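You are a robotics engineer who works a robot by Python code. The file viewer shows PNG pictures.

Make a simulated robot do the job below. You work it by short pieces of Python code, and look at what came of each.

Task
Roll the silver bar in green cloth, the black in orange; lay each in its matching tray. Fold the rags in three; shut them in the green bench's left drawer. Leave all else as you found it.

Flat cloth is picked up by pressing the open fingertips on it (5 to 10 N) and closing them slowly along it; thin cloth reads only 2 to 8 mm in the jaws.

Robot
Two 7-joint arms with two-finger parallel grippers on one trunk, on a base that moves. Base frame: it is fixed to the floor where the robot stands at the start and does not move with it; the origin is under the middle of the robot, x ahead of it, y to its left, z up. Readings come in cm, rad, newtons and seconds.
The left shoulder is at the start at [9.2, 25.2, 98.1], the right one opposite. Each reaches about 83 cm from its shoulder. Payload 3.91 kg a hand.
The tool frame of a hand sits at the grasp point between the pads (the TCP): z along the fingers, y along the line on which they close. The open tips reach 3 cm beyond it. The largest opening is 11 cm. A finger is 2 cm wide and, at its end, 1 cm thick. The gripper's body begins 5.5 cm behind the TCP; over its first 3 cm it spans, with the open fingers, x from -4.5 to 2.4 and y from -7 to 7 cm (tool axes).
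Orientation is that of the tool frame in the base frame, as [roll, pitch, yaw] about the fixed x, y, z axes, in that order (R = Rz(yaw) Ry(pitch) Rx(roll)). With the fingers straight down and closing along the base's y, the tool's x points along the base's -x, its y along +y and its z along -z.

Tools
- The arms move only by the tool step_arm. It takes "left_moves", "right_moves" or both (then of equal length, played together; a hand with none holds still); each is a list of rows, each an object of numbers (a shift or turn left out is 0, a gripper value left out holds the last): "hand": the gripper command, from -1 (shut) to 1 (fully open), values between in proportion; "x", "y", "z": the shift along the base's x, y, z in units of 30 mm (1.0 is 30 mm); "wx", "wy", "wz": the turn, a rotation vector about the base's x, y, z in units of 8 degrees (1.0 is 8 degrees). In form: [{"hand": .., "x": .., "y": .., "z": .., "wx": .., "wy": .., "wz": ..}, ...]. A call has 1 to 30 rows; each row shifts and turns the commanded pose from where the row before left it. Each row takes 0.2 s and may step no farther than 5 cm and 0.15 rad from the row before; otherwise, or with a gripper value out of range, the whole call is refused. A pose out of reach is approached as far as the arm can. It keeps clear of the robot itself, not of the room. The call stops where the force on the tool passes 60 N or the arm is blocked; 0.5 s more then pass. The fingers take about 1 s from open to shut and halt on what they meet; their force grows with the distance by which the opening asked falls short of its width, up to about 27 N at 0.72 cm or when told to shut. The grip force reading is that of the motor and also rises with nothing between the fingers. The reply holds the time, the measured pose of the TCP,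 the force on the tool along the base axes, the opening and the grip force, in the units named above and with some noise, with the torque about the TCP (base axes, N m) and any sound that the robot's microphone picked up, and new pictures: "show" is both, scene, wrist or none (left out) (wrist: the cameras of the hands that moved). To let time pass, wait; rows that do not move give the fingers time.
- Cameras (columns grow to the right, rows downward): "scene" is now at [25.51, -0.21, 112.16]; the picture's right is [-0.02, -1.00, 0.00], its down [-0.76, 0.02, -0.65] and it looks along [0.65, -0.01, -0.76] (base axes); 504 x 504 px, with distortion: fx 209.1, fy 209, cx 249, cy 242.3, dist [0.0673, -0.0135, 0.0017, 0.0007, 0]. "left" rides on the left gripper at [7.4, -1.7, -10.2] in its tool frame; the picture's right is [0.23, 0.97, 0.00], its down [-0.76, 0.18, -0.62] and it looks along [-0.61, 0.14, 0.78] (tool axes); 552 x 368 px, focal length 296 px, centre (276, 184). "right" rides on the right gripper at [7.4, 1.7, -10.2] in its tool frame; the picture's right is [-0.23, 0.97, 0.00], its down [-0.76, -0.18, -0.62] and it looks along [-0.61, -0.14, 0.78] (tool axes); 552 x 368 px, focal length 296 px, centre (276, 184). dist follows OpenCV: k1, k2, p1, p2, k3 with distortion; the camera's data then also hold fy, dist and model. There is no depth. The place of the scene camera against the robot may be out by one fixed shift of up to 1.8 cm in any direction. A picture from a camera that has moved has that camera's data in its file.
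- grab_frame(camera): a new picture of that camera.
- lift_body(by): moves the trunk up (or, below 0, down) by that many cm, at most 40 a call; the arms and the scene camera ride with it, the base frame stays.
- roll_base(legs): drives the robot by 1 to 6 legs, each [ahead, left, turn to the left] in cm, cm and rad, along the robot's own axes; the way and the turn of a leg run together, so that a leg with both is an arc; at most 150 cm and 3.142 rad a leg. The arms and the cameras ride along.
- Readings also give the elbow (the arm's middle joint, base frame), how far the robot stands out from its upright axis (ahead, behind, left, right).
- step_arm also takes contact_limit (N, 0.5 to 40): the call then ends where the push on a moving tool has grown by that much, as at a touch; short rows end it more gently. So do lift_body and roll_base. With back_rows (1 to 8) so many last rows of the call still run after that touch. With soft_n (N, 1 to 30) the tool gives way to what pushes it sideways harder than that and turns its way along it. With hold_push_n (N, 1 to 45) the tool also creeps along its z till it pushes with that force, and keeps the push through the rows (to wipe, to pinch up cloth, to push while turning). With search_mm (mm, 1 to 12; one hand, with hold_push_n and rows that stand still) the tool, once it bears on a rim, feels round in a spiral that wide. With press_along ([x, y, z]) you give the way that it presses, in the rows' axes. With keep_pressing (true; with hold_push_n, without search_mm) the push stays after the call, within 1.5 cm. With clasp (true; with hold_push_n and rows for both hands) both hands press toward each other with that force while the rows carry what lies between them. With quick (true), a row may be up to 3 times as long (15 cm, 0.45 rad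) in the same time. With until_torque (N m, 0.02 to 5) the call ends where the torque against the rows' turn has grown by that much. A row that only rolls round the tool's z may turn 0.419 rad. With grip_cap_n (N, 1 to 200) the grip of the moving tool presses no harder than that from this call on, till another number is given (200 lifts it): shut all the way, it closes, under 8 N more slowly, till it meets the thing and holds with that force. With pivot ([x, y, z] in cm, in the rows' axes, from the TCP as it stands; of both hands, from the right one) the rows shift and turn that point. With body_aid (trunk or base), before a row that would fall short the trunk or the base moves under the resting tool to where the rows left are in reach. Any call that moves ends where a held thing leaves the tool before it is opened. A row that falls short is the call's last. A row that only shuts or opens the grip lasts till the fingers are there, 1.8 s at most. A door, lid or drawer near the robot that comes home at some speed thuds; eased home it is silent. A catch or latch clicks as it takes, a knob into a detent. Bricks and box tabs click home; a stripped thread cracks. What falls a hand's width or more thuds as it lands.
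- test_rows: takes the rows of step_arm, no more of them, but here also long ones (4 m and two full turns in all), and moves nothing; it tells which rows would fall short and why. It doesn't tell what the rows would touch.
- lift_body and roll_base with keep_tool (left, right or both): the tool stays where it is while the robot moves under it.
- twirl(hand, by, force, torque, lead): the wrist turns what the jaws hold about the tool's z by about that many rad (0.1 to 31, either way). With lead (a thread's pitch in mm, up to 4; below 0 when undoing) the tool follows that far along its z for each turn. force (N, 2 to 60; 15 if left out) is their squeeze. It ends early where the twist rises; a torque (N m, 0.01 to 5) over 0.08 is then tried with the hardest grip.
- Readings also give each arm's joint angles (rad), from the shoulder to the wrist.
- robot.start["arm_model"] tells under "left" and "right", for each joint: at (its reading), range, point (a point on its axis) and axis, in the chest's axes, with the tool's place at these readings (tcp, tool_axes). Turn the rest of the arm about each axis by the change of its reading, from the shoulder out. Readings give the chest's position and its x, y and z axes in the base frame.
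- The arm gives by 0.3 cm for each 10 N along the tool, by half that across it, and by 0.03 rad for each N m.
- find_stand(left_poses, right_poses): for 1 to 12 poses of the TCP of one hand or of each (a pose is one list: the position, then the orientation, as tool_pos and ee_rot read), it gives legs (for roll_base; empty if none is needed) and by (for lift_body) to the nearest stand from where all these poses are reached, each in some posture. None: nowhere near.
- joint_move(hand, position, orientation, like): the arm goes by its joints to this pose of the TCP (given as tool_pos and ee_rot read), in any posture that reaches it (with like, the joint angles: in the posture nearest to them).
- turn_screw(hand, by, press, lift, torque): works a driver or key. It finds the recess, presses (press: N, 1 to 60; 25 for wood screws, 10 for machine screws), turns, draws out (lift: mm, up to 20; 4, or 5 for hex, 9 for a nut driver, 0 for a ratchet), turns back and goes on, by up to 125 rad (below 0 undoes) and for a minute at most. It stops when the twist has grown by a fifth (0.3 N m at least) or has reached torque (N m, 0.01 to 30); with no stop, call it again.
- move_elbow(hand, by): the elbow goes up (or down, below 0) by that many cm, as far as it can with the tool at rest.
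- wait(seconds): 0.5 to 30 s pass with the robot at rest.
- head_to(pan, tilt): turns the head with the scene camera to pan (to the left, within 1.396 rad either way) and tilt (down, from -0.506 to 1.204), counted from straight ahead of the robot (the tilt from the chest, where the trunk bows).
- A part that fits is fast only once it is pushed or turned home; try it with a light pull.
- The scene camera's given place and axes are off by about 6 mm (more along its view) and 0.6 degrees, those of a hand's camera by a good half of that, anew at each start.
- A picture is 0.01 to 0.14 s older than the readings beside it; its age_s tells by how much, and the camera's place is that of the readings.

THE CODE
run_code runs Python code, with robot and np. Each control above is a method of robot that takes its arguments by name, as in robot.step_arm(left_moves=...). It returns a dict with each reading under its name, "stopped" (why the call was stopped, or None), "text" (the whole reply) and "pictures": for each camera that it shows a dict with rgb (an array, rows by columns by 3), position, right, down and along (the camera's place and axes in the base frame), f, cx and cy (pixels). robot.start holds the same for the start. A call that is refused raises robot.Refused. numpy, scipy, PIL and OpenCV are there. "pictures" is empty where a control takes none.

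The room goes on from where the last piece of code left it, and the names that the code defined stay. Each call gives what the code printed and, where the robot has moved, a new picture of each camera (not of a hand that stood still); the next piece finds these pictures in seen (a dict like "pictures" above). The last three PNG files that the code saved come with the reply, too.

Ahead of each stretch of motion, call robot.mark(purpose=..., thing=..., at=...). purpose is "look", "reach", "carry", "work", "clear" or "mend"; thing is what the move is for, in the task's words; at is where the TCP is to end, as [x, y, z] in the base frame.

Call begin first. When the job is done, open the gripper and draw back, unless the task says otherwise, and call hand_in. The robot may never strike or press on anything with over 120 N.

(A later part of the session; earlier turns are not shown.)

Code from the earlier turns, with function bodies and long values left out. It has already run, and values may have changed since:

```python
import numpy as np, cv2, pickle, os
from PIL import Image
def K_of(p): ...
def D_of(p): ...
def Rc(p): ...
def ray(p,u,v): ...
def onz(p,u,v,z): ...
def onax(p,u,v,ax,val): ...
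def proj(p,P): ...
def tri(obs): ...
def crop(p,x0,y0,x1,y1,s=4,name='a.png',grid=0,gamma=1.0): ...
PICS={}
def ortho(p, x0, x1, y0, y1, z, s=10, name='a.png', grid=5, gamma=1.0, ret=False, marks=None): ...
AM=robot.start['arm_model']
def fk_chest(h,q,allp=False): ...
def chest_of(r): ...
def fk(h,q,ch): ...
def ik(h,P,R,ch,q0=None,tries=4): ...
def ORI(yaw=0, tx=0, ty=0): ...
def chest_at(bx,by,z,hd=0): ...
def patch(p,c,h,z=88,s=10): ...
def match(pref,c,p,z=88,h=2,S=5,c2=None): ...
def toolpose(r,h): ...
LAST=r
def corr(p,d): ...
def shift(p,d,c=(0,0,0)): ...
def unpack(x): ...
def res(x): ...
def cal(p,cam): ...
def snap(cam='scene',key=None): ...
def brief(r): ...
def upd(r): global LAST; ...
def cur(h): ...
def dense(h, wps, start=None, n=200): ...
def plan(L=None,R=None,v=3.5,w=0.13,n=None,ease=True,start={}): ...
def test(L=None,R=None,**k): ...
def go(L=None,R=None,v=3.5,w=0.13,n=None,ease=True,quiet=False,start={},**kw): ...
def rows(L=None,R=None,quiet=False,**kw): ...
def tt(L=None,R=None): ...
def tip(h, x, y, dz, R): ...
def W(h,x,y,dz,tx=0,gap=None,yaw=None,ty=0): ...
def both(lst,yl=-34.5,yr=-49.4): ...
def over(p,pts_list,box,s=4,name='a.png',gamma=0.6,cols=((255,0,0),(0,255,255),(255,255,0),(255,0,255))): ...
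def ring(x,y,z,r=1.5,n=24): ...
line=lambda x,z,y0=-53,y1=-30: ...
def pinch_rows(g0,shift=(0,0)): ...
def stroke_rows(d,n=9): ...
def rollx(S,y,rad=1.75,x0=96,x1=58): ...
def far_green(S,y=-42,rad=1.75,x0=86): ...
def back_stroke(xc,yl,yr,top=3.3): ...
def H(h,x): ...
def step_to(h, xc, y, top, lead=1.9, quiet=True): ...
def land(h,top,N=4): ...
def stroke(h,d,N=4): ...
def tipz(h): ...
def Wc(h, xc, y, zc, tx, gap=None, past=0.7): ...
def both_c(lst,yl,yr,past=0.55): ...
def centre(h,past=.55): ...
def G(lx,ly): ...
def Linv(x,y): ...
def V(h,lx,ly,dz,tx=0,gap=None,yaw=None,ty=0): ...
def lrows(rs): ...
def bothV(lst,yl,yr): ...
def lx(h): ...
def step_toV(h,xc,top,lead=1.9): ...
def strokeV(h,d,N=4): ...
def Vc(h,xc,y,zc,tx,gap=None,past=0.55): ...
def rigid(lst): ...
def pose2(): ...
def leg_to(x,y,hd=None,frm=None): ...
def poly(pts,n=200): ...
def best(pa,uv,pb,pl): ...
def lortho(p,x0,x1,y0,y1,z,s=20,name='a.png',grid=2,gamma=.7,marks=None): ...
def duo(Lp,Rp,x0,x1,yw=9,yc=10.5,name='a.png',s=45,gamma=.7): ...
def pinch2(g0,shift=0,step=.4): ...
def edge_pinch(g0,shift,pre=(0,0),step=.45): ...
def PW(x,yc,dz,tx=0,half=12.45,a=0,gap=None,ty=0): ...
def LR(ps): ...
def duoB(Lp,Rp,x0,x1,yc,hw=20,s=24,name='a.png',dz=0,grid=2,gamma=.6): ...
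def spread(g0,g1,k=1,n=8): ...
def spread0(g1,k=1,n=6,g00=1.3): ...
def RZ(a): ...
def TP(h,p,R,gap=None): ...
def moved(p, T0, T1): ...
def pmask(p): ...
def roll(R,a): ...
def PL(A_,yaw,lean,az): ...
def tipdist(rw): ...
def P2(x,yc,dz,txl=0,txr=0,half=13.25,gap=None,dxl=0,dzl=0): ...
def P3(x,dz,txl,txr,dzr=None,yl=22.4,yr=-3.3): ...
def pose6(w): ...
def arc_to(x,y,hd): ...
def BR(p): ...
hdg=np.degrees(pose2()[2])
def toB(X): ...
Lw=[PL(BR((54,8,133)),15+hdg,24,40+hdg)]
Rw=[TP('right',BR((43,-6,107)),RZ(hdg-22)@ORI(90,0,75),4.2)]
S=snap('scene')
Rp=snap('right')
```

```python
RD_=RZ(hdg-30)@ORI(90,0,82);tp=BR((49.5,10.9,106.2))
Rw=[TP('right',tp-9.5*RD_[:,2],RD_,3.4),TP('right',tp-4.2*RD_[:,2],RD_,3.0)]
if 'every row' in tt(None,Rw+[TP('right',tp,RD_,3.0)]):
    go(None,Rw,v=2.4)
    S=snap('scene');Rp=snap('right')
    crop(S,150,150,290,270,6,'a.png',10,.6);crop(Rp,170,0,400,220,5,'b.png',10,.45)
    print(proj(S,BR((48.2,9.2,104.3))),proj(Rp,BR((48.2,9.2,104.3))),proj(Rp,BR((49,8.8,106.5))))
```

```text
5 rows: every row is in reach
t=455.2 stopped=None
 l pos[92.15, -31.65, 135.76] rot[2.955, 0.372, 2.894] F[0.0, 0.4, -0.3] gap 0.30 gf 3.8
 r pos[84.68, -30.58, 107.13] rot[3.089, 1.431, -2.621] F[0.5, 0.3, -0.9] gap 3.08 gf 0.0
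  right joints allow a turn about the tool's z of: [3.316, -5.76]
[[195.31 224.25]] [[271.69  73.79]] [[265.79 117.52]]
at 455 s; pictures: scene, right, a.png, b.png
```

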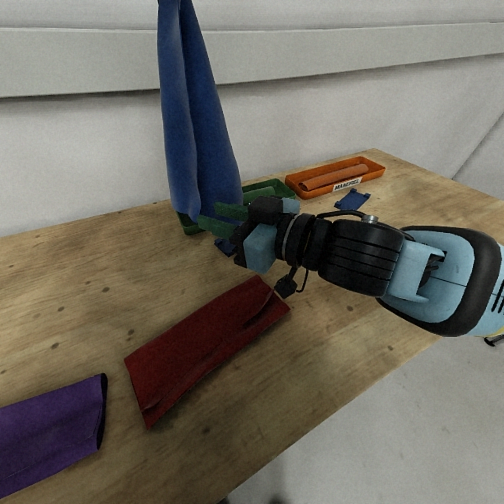

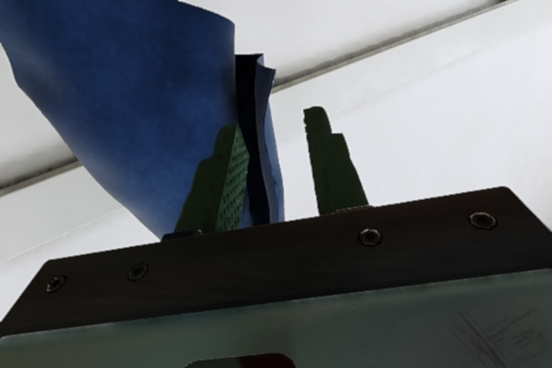

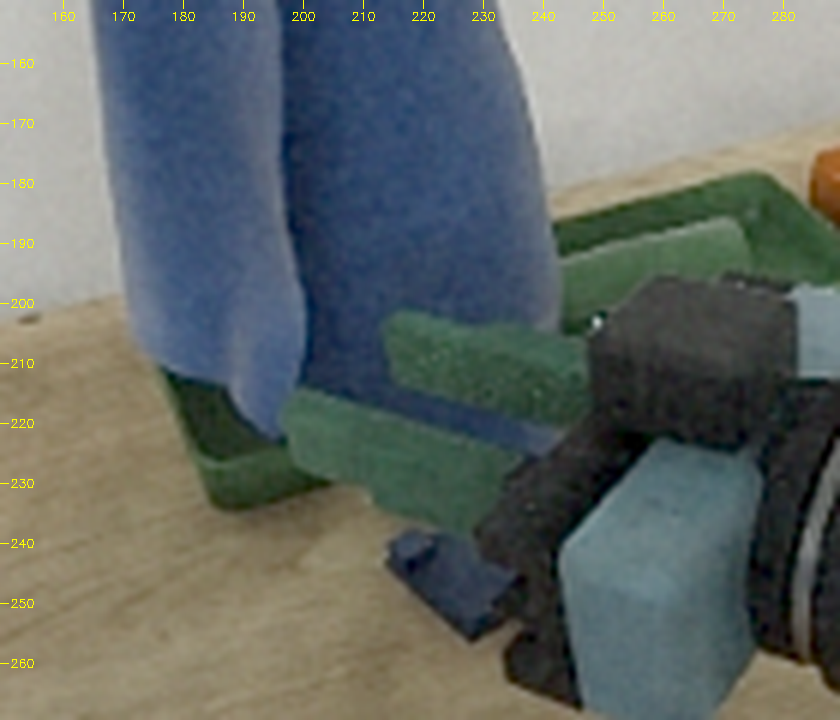

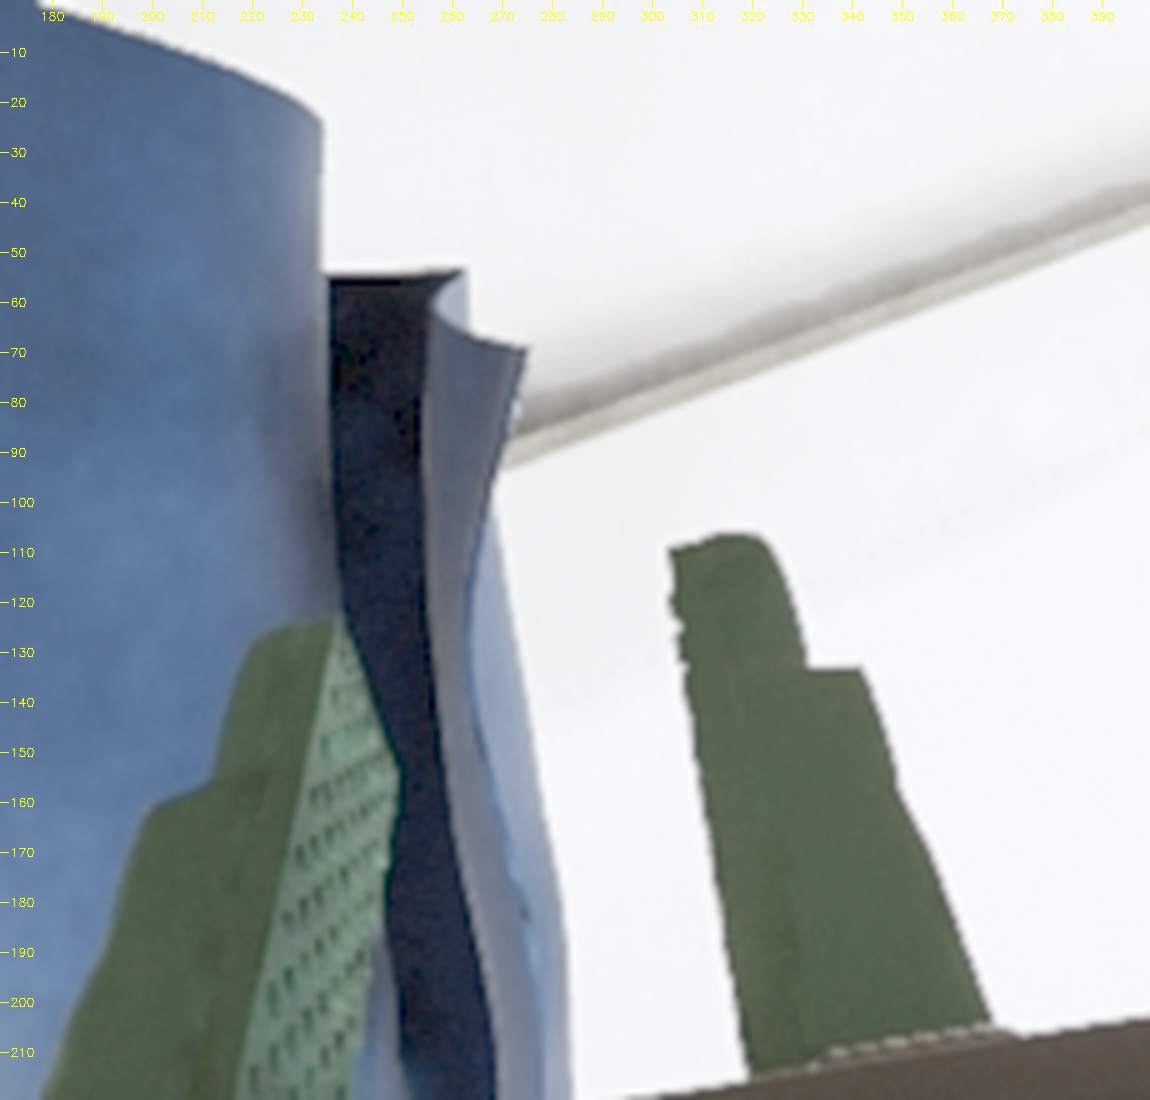

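```python
go(None,[TP('right',tp+[0,0,-.2],RD_,3.0)],v=1.6,quiet=True)
r=rows(R=[dict(gap=0)])
S=snap('scene');Rp=snap('right')
crop(S,130,150,270,270,6,'a.png',10,.6);crop(Rp,170,0,400,220,4,'b.png',10,.45)
def tips(h): return cur(h)[0]+3*cur(h)[1][:,2]
print(toB(tips('left')),toB(tips('right')),np.linalg.norm(tips('left')-tips('right')))
```

```text
t=457.5 stopped=None
 l pos[92.16, -31.64, 135.75] rot[2.955, 0.37, 2.894] F[-0.2, 0.0, -0.6] gap 0.30 gf 3.7
 r pos[88.11, -28.34, 106.48] rot[-3.1, 1.429, -2.519] F[0.5, 0.0, -0.6] gap 0.19 gf 27.4
  right joints allow a turn about the tool's z of: [2.967, -5.934]
[ 54.    7.9 133. ] [ 49.5  10.9 106.1] 27.480177378608232
at 458 s; pictures: scene, right, a.png, b.png
```

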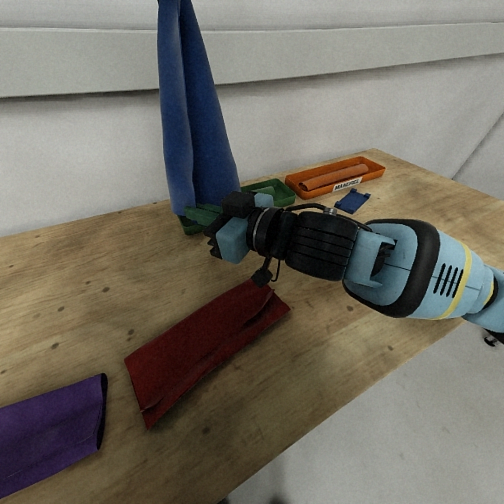

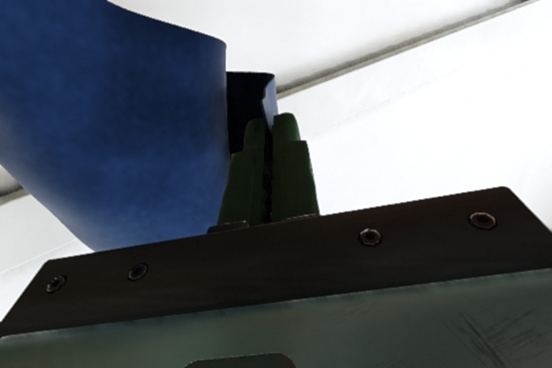

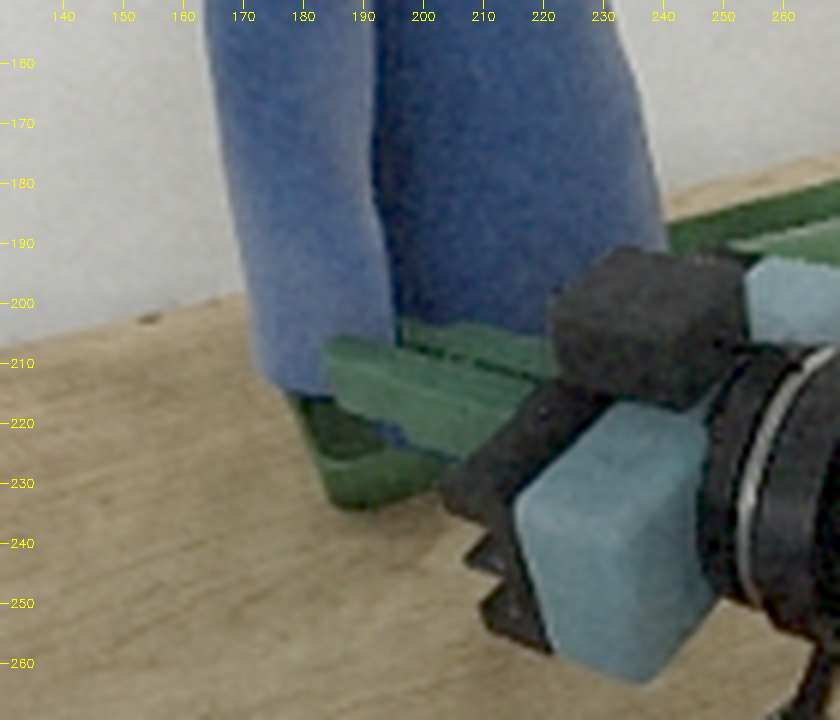

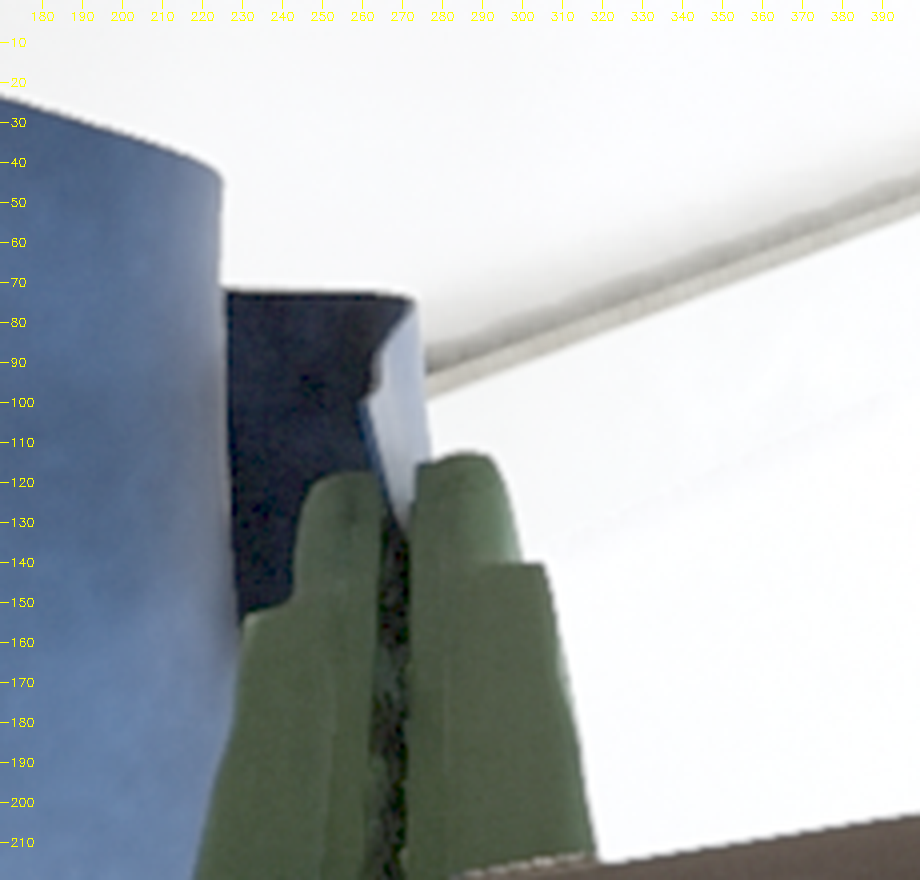

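```python
Lw=[PL(BR((49.5,11.5,133.5)),10+hdg,21,25+hdg),PL(BR((44.5,13,128)),4+hdg,17,8+hdg),PL(BR((40.5,13,120)),hdg,12,hdg)]
Rw=[TP('right',BR((46.5,-3,112)),RZ(hdg-17)@ORI(90,0,52)),TP('right',BR((43.3,-10.3,117)),RZ(hdg-6)@ORI(90,5,22)),TP('right',BR((40.5,-12.6,119.6)),RZ(hdg)@ORI(90,12,0))]
rw,_=plan(Lw,Rw,v=2.8);d_=tipdist(rw);print(d_)
if 'every row' in tt(Lw,Rw) and max(d_[3:])<26.5:
    robot.mark(purpose='carry',thing='blue rag: spread it',at=[float(v) for v in Lw[-1][0]])
    go(Lw,Rw,v=2.8)
    S=snap('scene','s_b5');Rp=snap('right');Lp=snap('left')
```

```text
[27.0, 26.3, 25.8, 25.6, 25.7, 25.9, 26.2, 26.3, 26.1, 26.0, 25.8, 25.6, 25.4, 25.5, 25.6]
11 rows: every row is in reach
t=462.2 stopped=None
 l pos[82.99, -20.43, 122.92] rot[3.138, 0.213, 2.67] F[0.0, -0.3, -0.1] gap 0.30 gf 4.3
 r pos[71.39, -43.29, 122.57] rot[-2.93, -0.002, -2.046] F[0.5, 0.5, -0.7] gap 0.19 gf 27.3
  left joints allow a turn about the tool's z of: [4.363, -1.745]
  right joints allow a turn about the tool's z of: [3.316, -2.793]
at 463 s; pictures: scene, right, left
```

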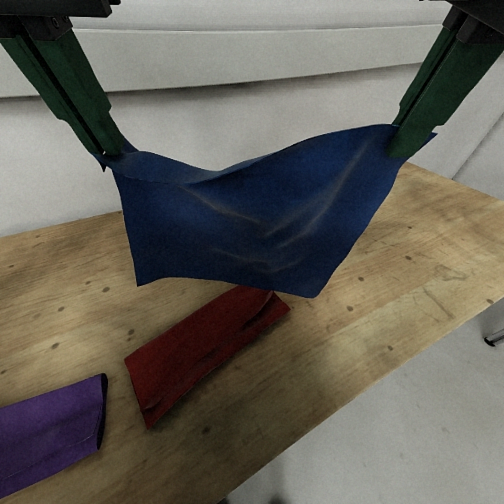

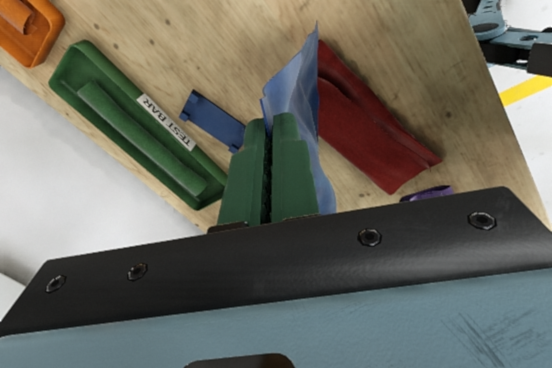

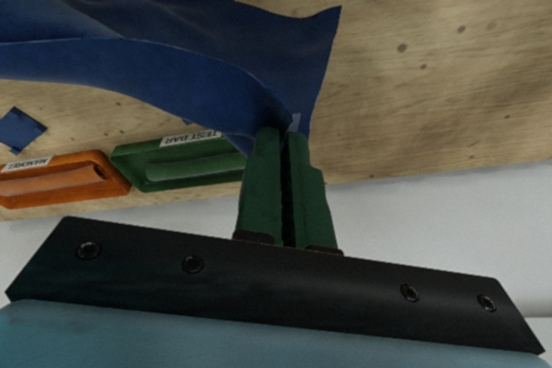

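```python
print(AM['left']['range'],AM['right']['range'])
qs={'left':[1.925,0.305,-1.539,1.126,1.47,-1.52,-0.187],'right':[2.07,1.121,-1.457,2.121,1.504,-1.552,-0.749]}
qs={h:LAST[h+'_joint angles'] for h in qs};print(qs)
for bx in(5,10,15,20):
  for cz in(114.6,124):
    o=[]
    for tx_ in(45,60,75):
        w_=W('right',58.5,-13.5,-.5,tx_);e,q=ik('right',w_[0],w_[1],chest_at(bx,0,cz,0),qs['right'],2);o.append('%d: %.1f %s'%(tx_,e,np.round(q,1)))
    print(bx,cz,' | '.join(o))
```

```text
[[-1.15192, 2.96706], [-0.40143, 2.56563], [-2.56563, 2.56563], [0.03491, 2.51327], [-2.86234, 2.86234], [-2.00713, 2.00713], [-3.00197, 3.00197]] [[-1.15192, 2.96706], [-0.40143, 2.56563], [-2.56563, 2.56563], [0.03491, 2.51327], [-2.86234, 2.86234], [-2.00713, 2.00713], [-3.00197, 3.00197]]
{'left': [2.751, 0.602, -1.525, 1.888, 2.072, -1.747, 1.339], 'right': [2.663, 0.586, -1.428, 1.892, 2.028, -1.805, -0.182]}
5 114.6 45: 0.0 [ 1.9  0.6 -1.9  2.1  0.5 -1.3  0.2] | 60: 0.0 [ 1.9  0.6 -2.1  2.2  0.1 -1.5  0.4] | 75: 0.0 [ 1.6  0.6 -2.   2.1 -0.3 -1.6  0.3]
5 124 45: 0.0 [ 1.6  0.5 -2.   1.9  0.3 -1.2  0.3] | 60: 0.0 [ 1.4  0.6 -1.9  1.9 -0.1 -1.3  0.3] | 75: 0.0 [ 1.3  0.5 -2.   1.8 -0.4 -1.4  0.5]
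10 114.6 45: 0.0 [ 1.9  0.7 -1.9  2.3  0.4 -1.5  0.3] | 60: 0.0 [ 1.8  0.6 -2.1  2.3  0.1 -1.6  0.4] | 75: 0.0 [ 1.6  0.6 -2.   2.2 -0.4 -1.7  0.3]
10 124 45: 0.0 [ 1.5  0.6 -1.9  2.   0.2 -1.3  0.3] | 60: 0.0 [ 1.5  0.5 -2.2  2.  -0.1 -1.5  0.5] | 75: 0.0 [ 1.3  0.5 -2.1  1.9 -0.5 -1.5  0.5]
15 114.6 45: 0.0 [ 1.8  0.6 -2.   2.4  0.4 -1.6  0.3] | 60: 0.0 [ 1.7  0.6 -2.   2.4 -0.  -1.8  0.4] | 75: 0.0 [ 1.5  0.6 -2.1  2.3 -0.5 -1.9  0.3]
15 124 45: 0.0 [ 1.5  0.6 -2.1  2.2  0.2 -1.4  0.4] | 60: 0.0 [ 1.3  0.6 -2.1  2.1 -0.2 -1.6  0.4] | 75: 0.0 [ 1.4  0.4 -2.3  2.  -0.4 -1.8  0.6]
20 114.6 45: 1.5 [ 1.2  0.6 -1.4  2.5  0.1 -1.9 -0.1] | 60: 0.9 [ 1.2  0.7 -1.7  2.5 -0.4 -1.9 -0. ] | 75: 0.0 [ 1.4  0.6 -2.1  2.4 -0.6 -2.   0.2]
20 124 45: 0.0 [ 1.4  0.6 -2.   2.3  0.1 -1.6  0.4] | 60: 0.0 [ 1.3  0.5 -2.2  2.2 -0.3 -1.7  0.5] | 75: 0.0 [ 1.2  0.5 -2.2  2.1 -0.6 -1.8  0.4]
at 463 s; pictures: none, as the robot has not moved
```

```python
robot.mark(purpose='carry',thing='blue rag: to the free place on the bench',at=[55,-49,123])
r=upd(robot.roll_base(legs=[arc_to(14.5,-62,0)]));brief(r);print(pose2())
upd(robot.wait(seconds=1.0))
S=snap('scene','s_b6');Rp=snap('right');Lp=snap('left')
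crop(S,60,100,460,400,3,'a.png',10,.55);print(tips('left'),tips('right'))
```

```text
t=467.9 stopped=None
 l pos[54.7, -48.25, 122.91] rot[3.138, 0.211, -3.142] F[0.0, 0.0, -0.7] gap 0.30 gf 4.2
 r pos[54.75, -73.88, 122.52] rot[-2.93, 0.002, -1.574] F[0.3, 0.5, -0.7] gap 0.19 gf 26.8
[ 14.38 -61.14   0.01]
[ 55.29 -48.33 120.01] [ 55.35 -73.96 119.58]
at 469 s; pictures: scene, right, left, a.png
```

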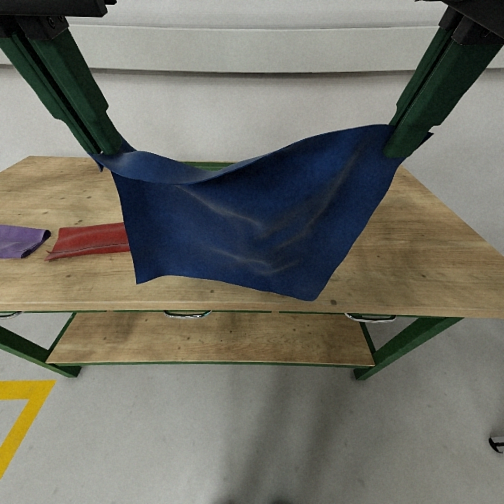

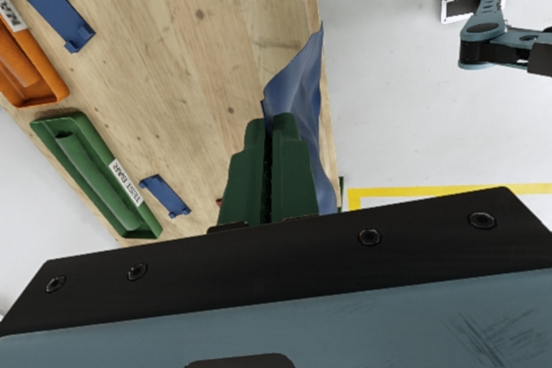

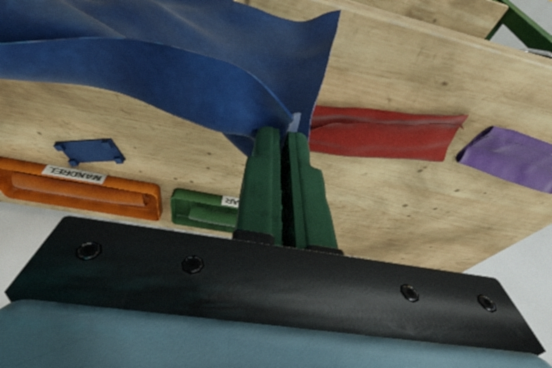

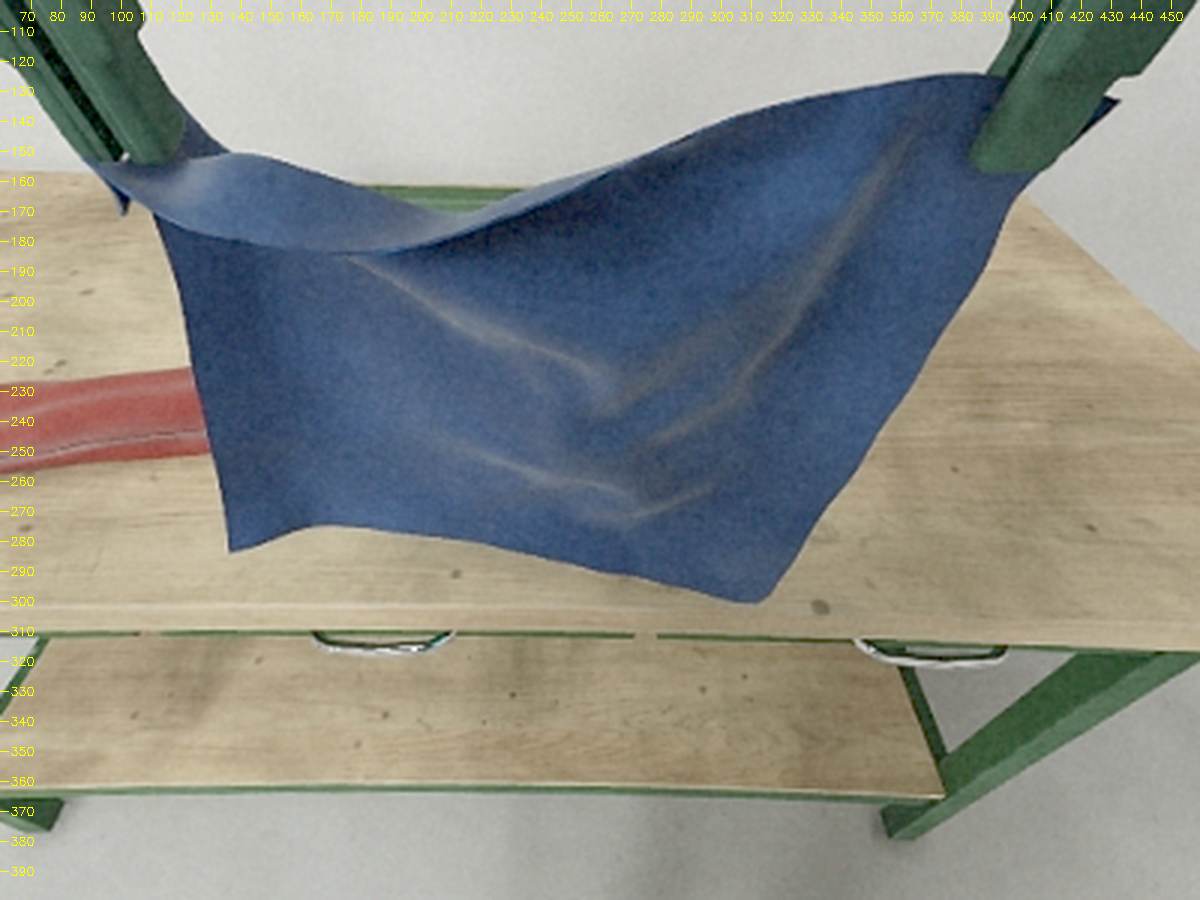

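```python
S=snap('scene');Rp=snap('right');Lp=snap('left')
Image.fromarray(np.vstack([np.array(Image.fromarray(Lp['rgb'][0:180,180:420]).resize((960,720),Image.LANCZOS)),np.array(Image.fromarray(Rp['rgb'][0:180,180:420]).resize((960,720),Image.LANCZOS))])).point(lambda v:int(255*(v/255)**.6)).save('b.png')
crop(S,110,240,340,320,5,'a.png',10,.55)
p=PICS['s_b6']
print(tri([(p,136,283),(Lp,341,11)]),tri([(p,314,300),(Rp,323,21)]))
print([onz(p,u,v,86.1).round(1) for u,v in((100,301),(250,302),(400,305))])
```

```text
(array([ 55.91, -42.31,  97.27]), [array([-0.6,  0.4]), array([-1. ,  0.7])]) (array([ 55.32, -73.13,  93.05]), [array([-0.1, -0.1]), array([ 0.2, -0.2])])
[array([ 59. , -29.8,  86.1]), array([ 58.5, -61.6,  86.1]), array([ 58.5, -93.1,  86.1])]
at 469 s; pictures: b.png, a.png
```

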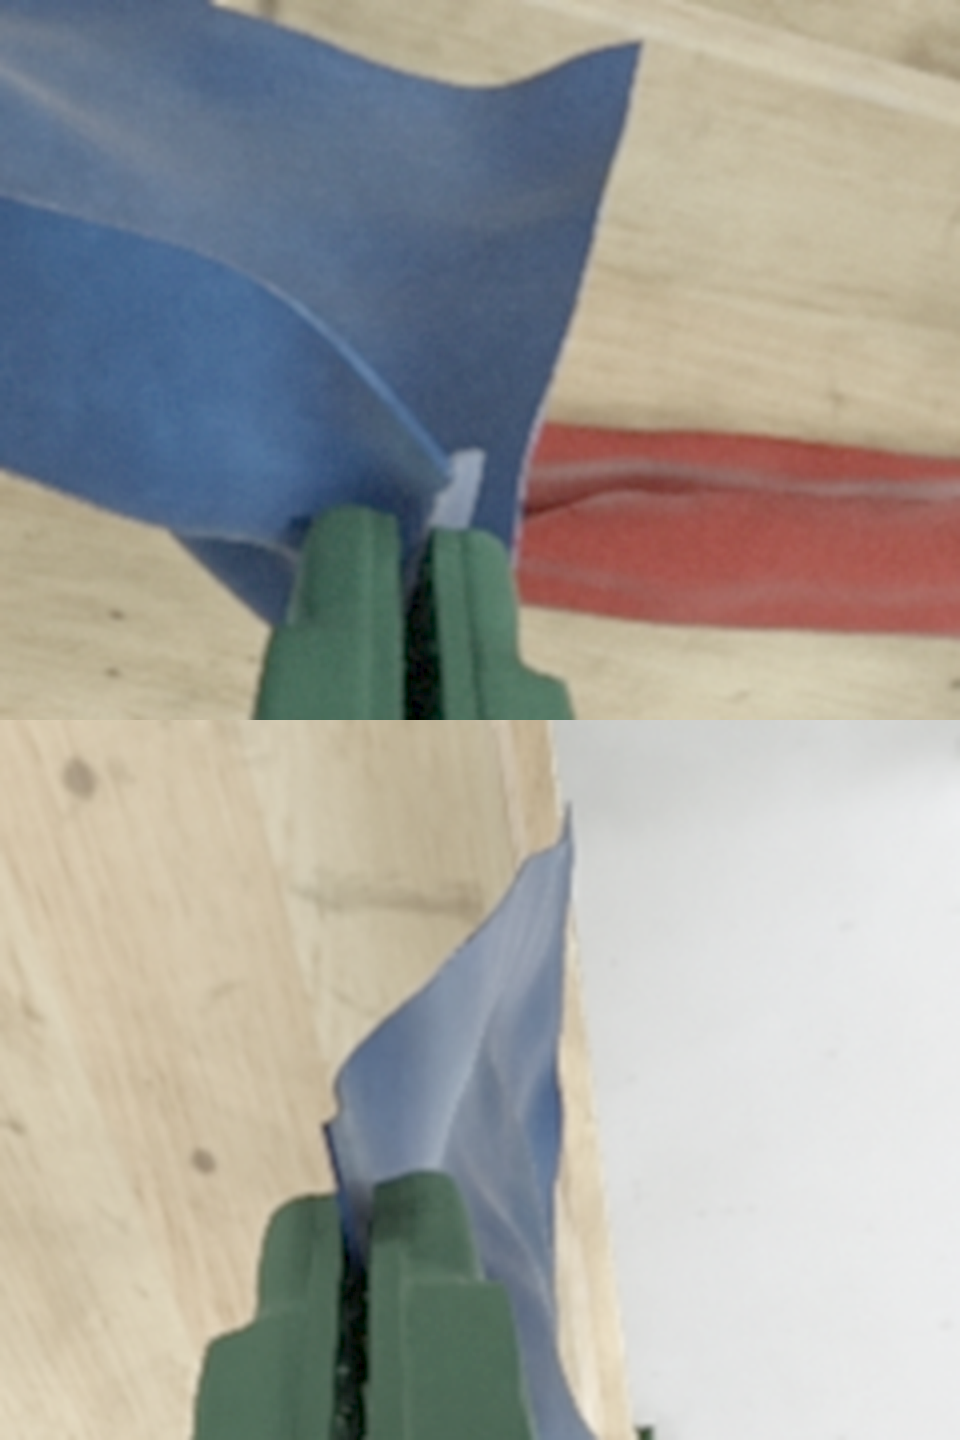

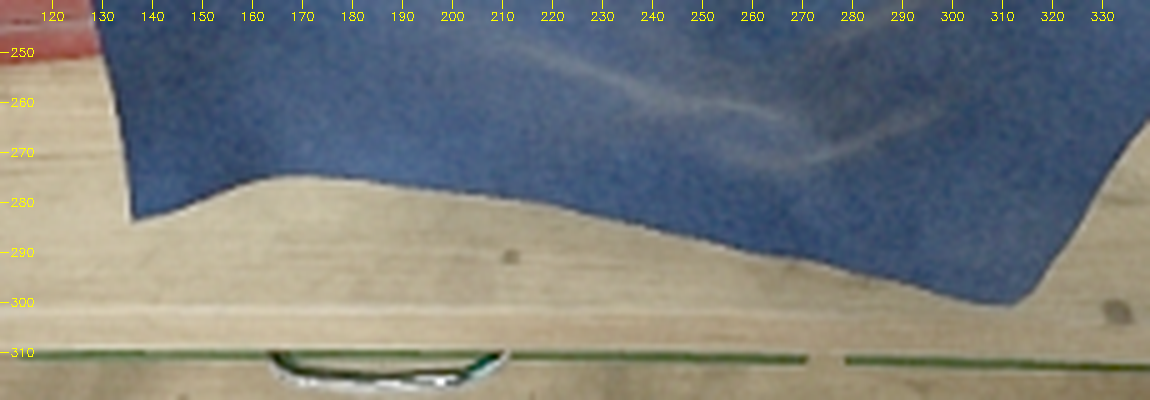

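```python
acc=np.mean([snap('scene')['rgb'].astype(float) for _ in range(4)],0).astype(np.uint8);q=dict(S);q['rgb']=acc
crop(q,60,100,200,210,8,'a.png',10,.5)
Image.fromarray(np.hstack([PICS[k]['rgb'][20:200,190:360] for k in('l_b3','l_b4')]+[Lp['rgb'][20:200,190:360]])).resize((1530,540),Image.LANCZOS).point(lambda v:int(255*(v/255)**.5)).save('b.png')
```

```text
at 469 s; pictures: a.png, b.png
```

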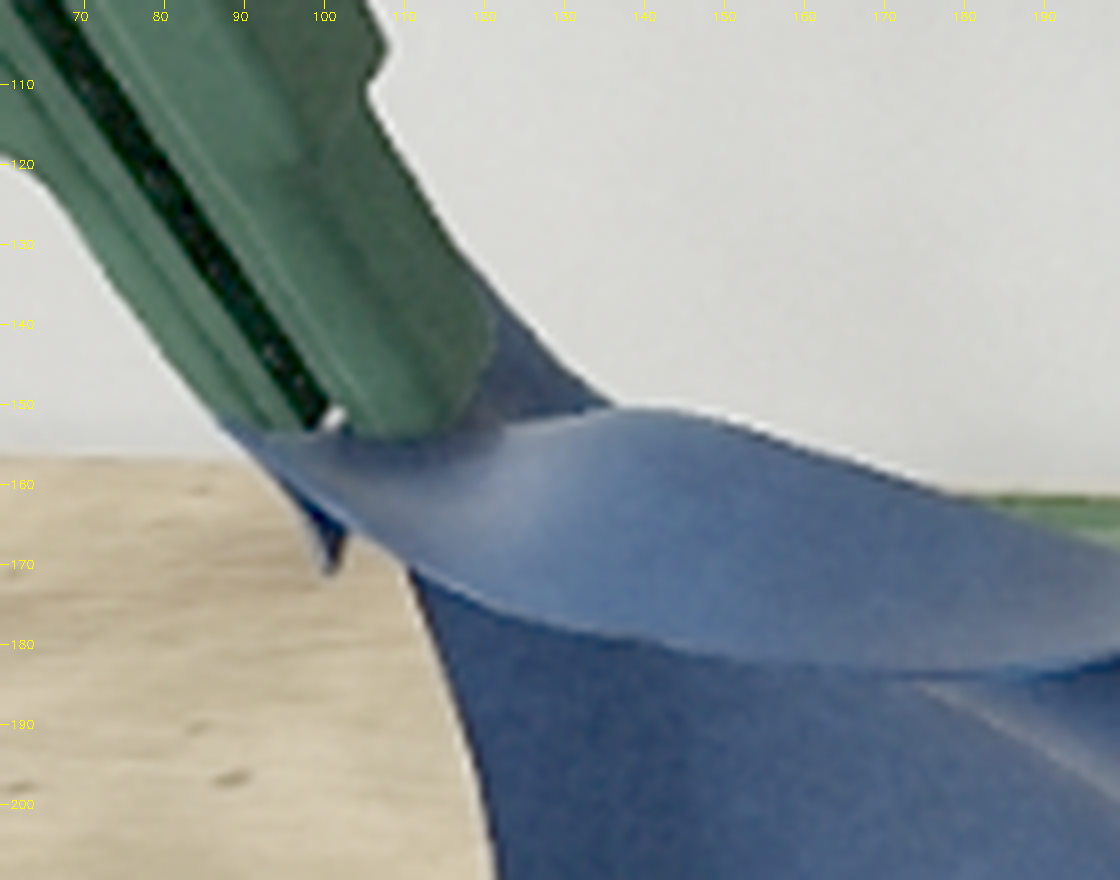

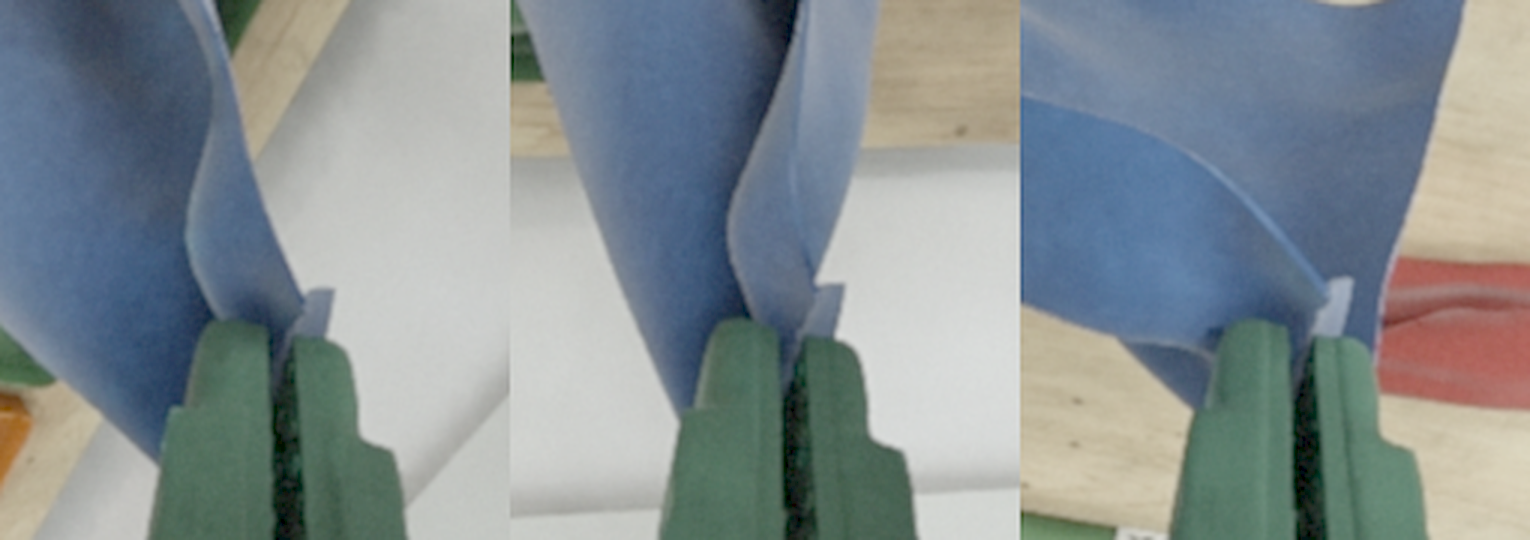

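```python
def P4(x,dz,txl,txr,dl=-3,xl=0,yl=-48.3,yr=-74.3): return [W('left',x+xl,yl,dz+dl,txl,None,0),W('right',x,yr,dz,txr,None,90)]
path=[P4(55.6,27,12,12,-2.2),P4(57.5,22.6,12,12),P4(61,21.3,12,11),P4(68,14.7,10,9),P4(74.8,8.2,6,8)]
if 'every row' in tt(*LR(path+[P4(76.2,7,4,10),P4(73,5,2,25,-1.8,1.5),P4(69.5,1.4,0,42,-.5,3)])):
    robot.mark(purpose='work',thing='blue rag: lay it down for the first fold',at=[float(v) for v in path[-1][0][0]])
    go(*LR(path),v=1.8)
    S=snap('scene');Lp=snap('left');Rp=snap('right')
    ortho(S,50,86,-85,-37,86.2,20,'a.png',2,.6)
```

```text
13 rows: every row is in reach
t=473.9 stopped=None
 l pos[74.49, -48.29, 94.42] rot[3.14, 0.108, -3.141] F[-0.2, 0.2, 0.0] gap 0.30 gf 3.9
 r pos[74.38, -74.28, 97.03] rot[-2.997, 0.0, -1.569] F[0.1, 0.7, -0.4] gap 0.19 gf 26.8
  left joints allow a turn about the tool's z of: [3.84, -2.094]
  right joints allow a turn about the tool's z of: [3.491, -2.269]
at 474 s; pictures: scene, right, left, a.png
```

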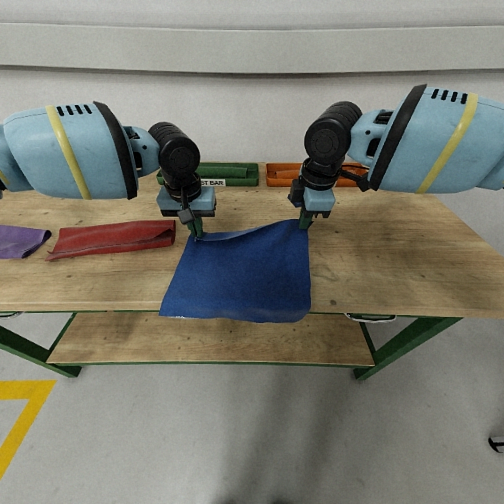

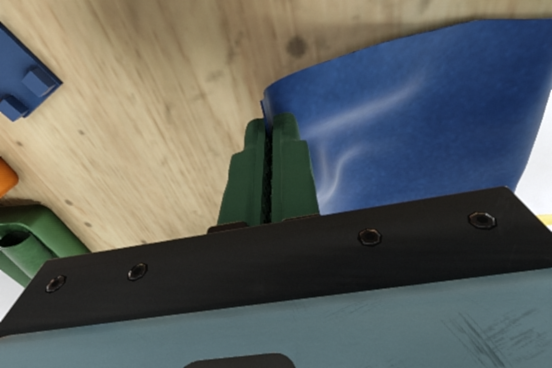

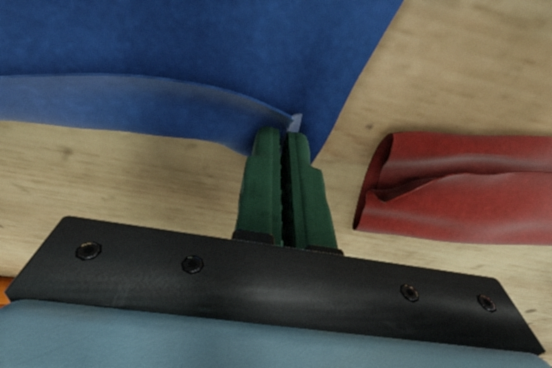

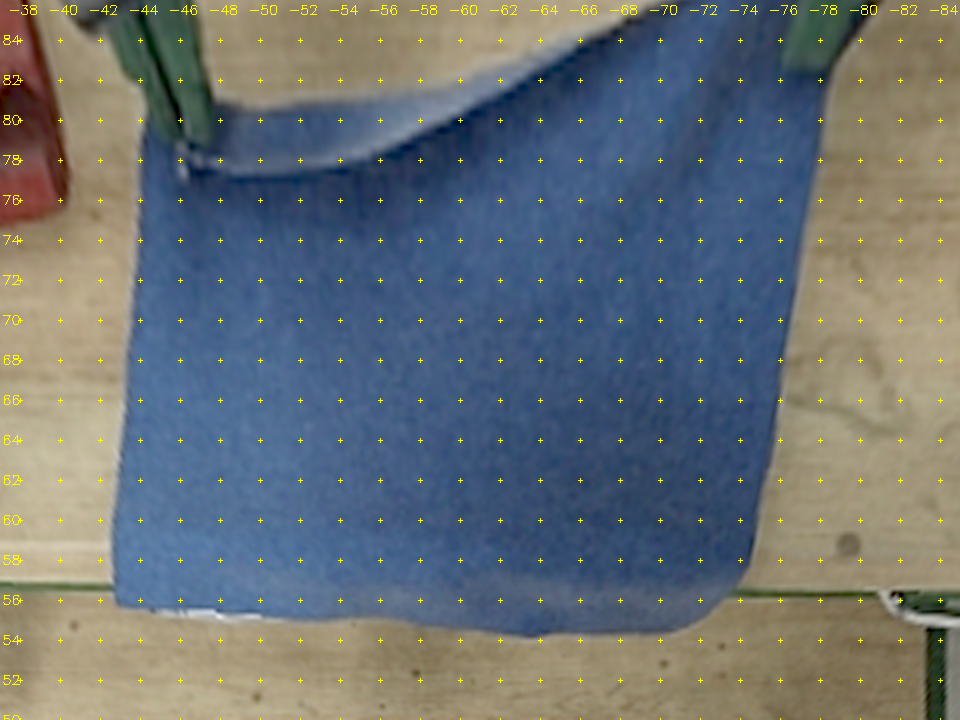

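```python
Lw=[W('left',76.2,-47.2,5.0,6,None,0)];Rw=[W('right',78.1,-73.2,8.0,8,None,90)]
go(Lw,Rw,v=.9)
S=snap('scene');Lp=snap('left');Rp=snap('right')
ortho(S,50,86,-85,-37,86.2,20,'a.png',2,.6)
```

```text
t=475.9 stopped=None
 l pos[75.9, -47.27, 94.32] rot[-3.141, 0.1, 3.141] F[0.0, -0.3, -0.1] gap 0.30 gf 3.7
 r pos[77.65, -73.23, 96.84] rot[-3.004, 0.0, -1.571] F[0.2, 0.5, -0.2] gap 0.19 gf 27.1
  left joints allow a turn about the tool's z of: [3.84, -2.094]
  right joints allow a turn about the tool's z of: [3.665, -2.269]
at 476 s; pictures: scene, right, left, a.png
```

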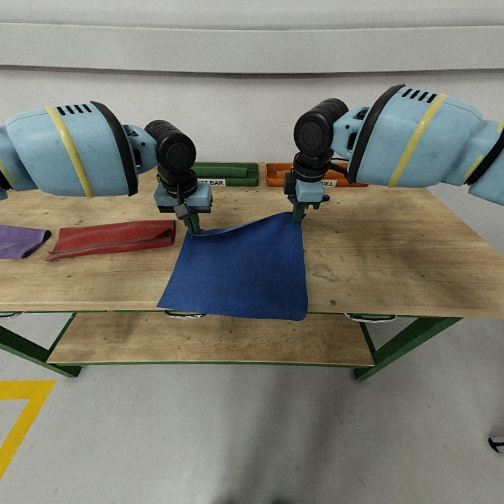

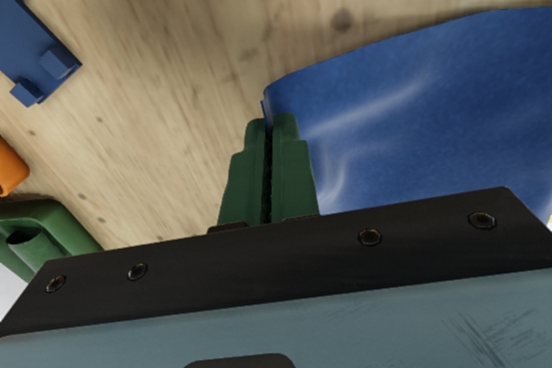

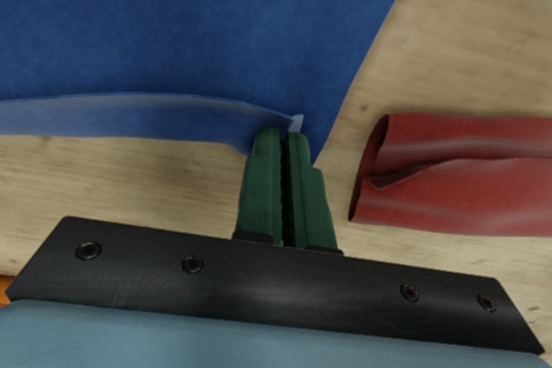

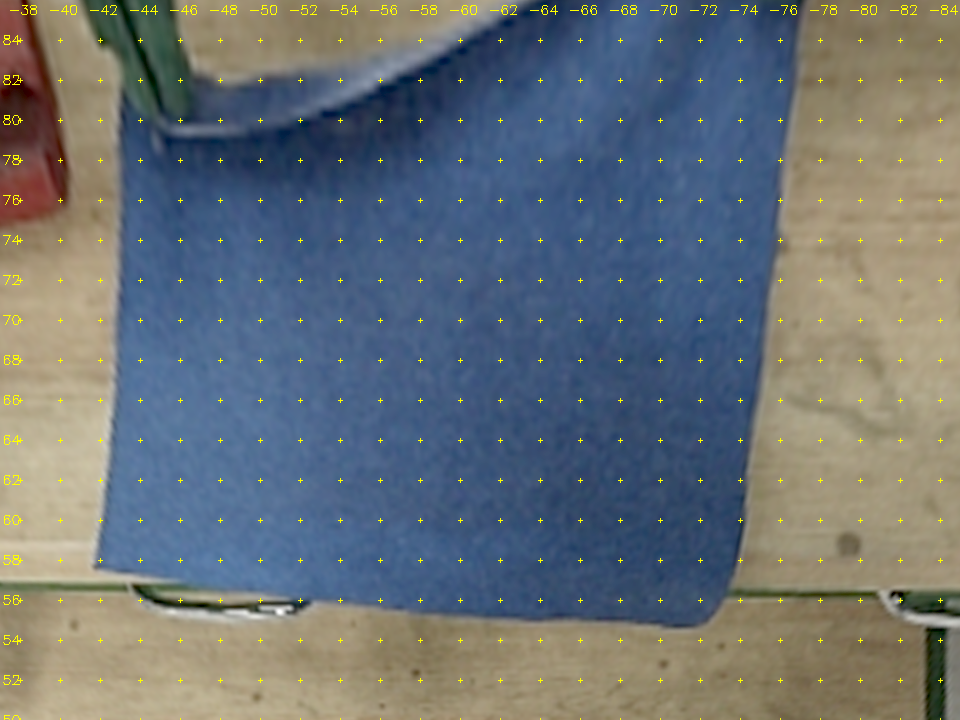

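```python
FR=dict(o=np.array([56.2,-57.7]),a=-5)
Lw=[V('left',18.2,12.2,4.6,4,None,0),V('left',16,12.2,3.6,2,None,0),V('left',14,12.2,1.4,0,None,0)]
Rw=[V('right',19.6,-13.8,7.0,12),V('right',15.6,-13.95,5.0,28),V('right',13,-14,1.6,42)]
if 'every row' in tt(Lw,Rw):
    robot.mark(purpose='work',thing='blue rag: first fold',at=[float(v) for v in Lw[-1][0]])
    go(Lw,Rw,v=1.4)
    S=snap('scene');Lp=snap('left');Rp=snap('right')
    lortho(S,-4,26,-22,22,86.5,22,'a.png',2,.6)
    duo(Lp,Rp,4,26,12,11,'b.png',30,.55)
```

```text
5 rows: every row is in reach
t=479.1 stopped=None
 l pos[71.16, -46.7, 90.73] rot[3.141, 0.005, 3.054] F[0.2, -0.2, -0.1] gap 0.30 gf 4.5
 r pos[65.88, -72.57, 89.67] rot[-2.41, 0.004, -1.66] F[0.1, 0.4, -0.4] gap 0.19 gf 27.1
  left joints allow a turn about the tool's z of: [3.84, -2.094]
  right joints allow a turn about the tool's z of: [4.189, -3.84]
at 479 s; pictures: scene, right, left, a.png, b.png
```

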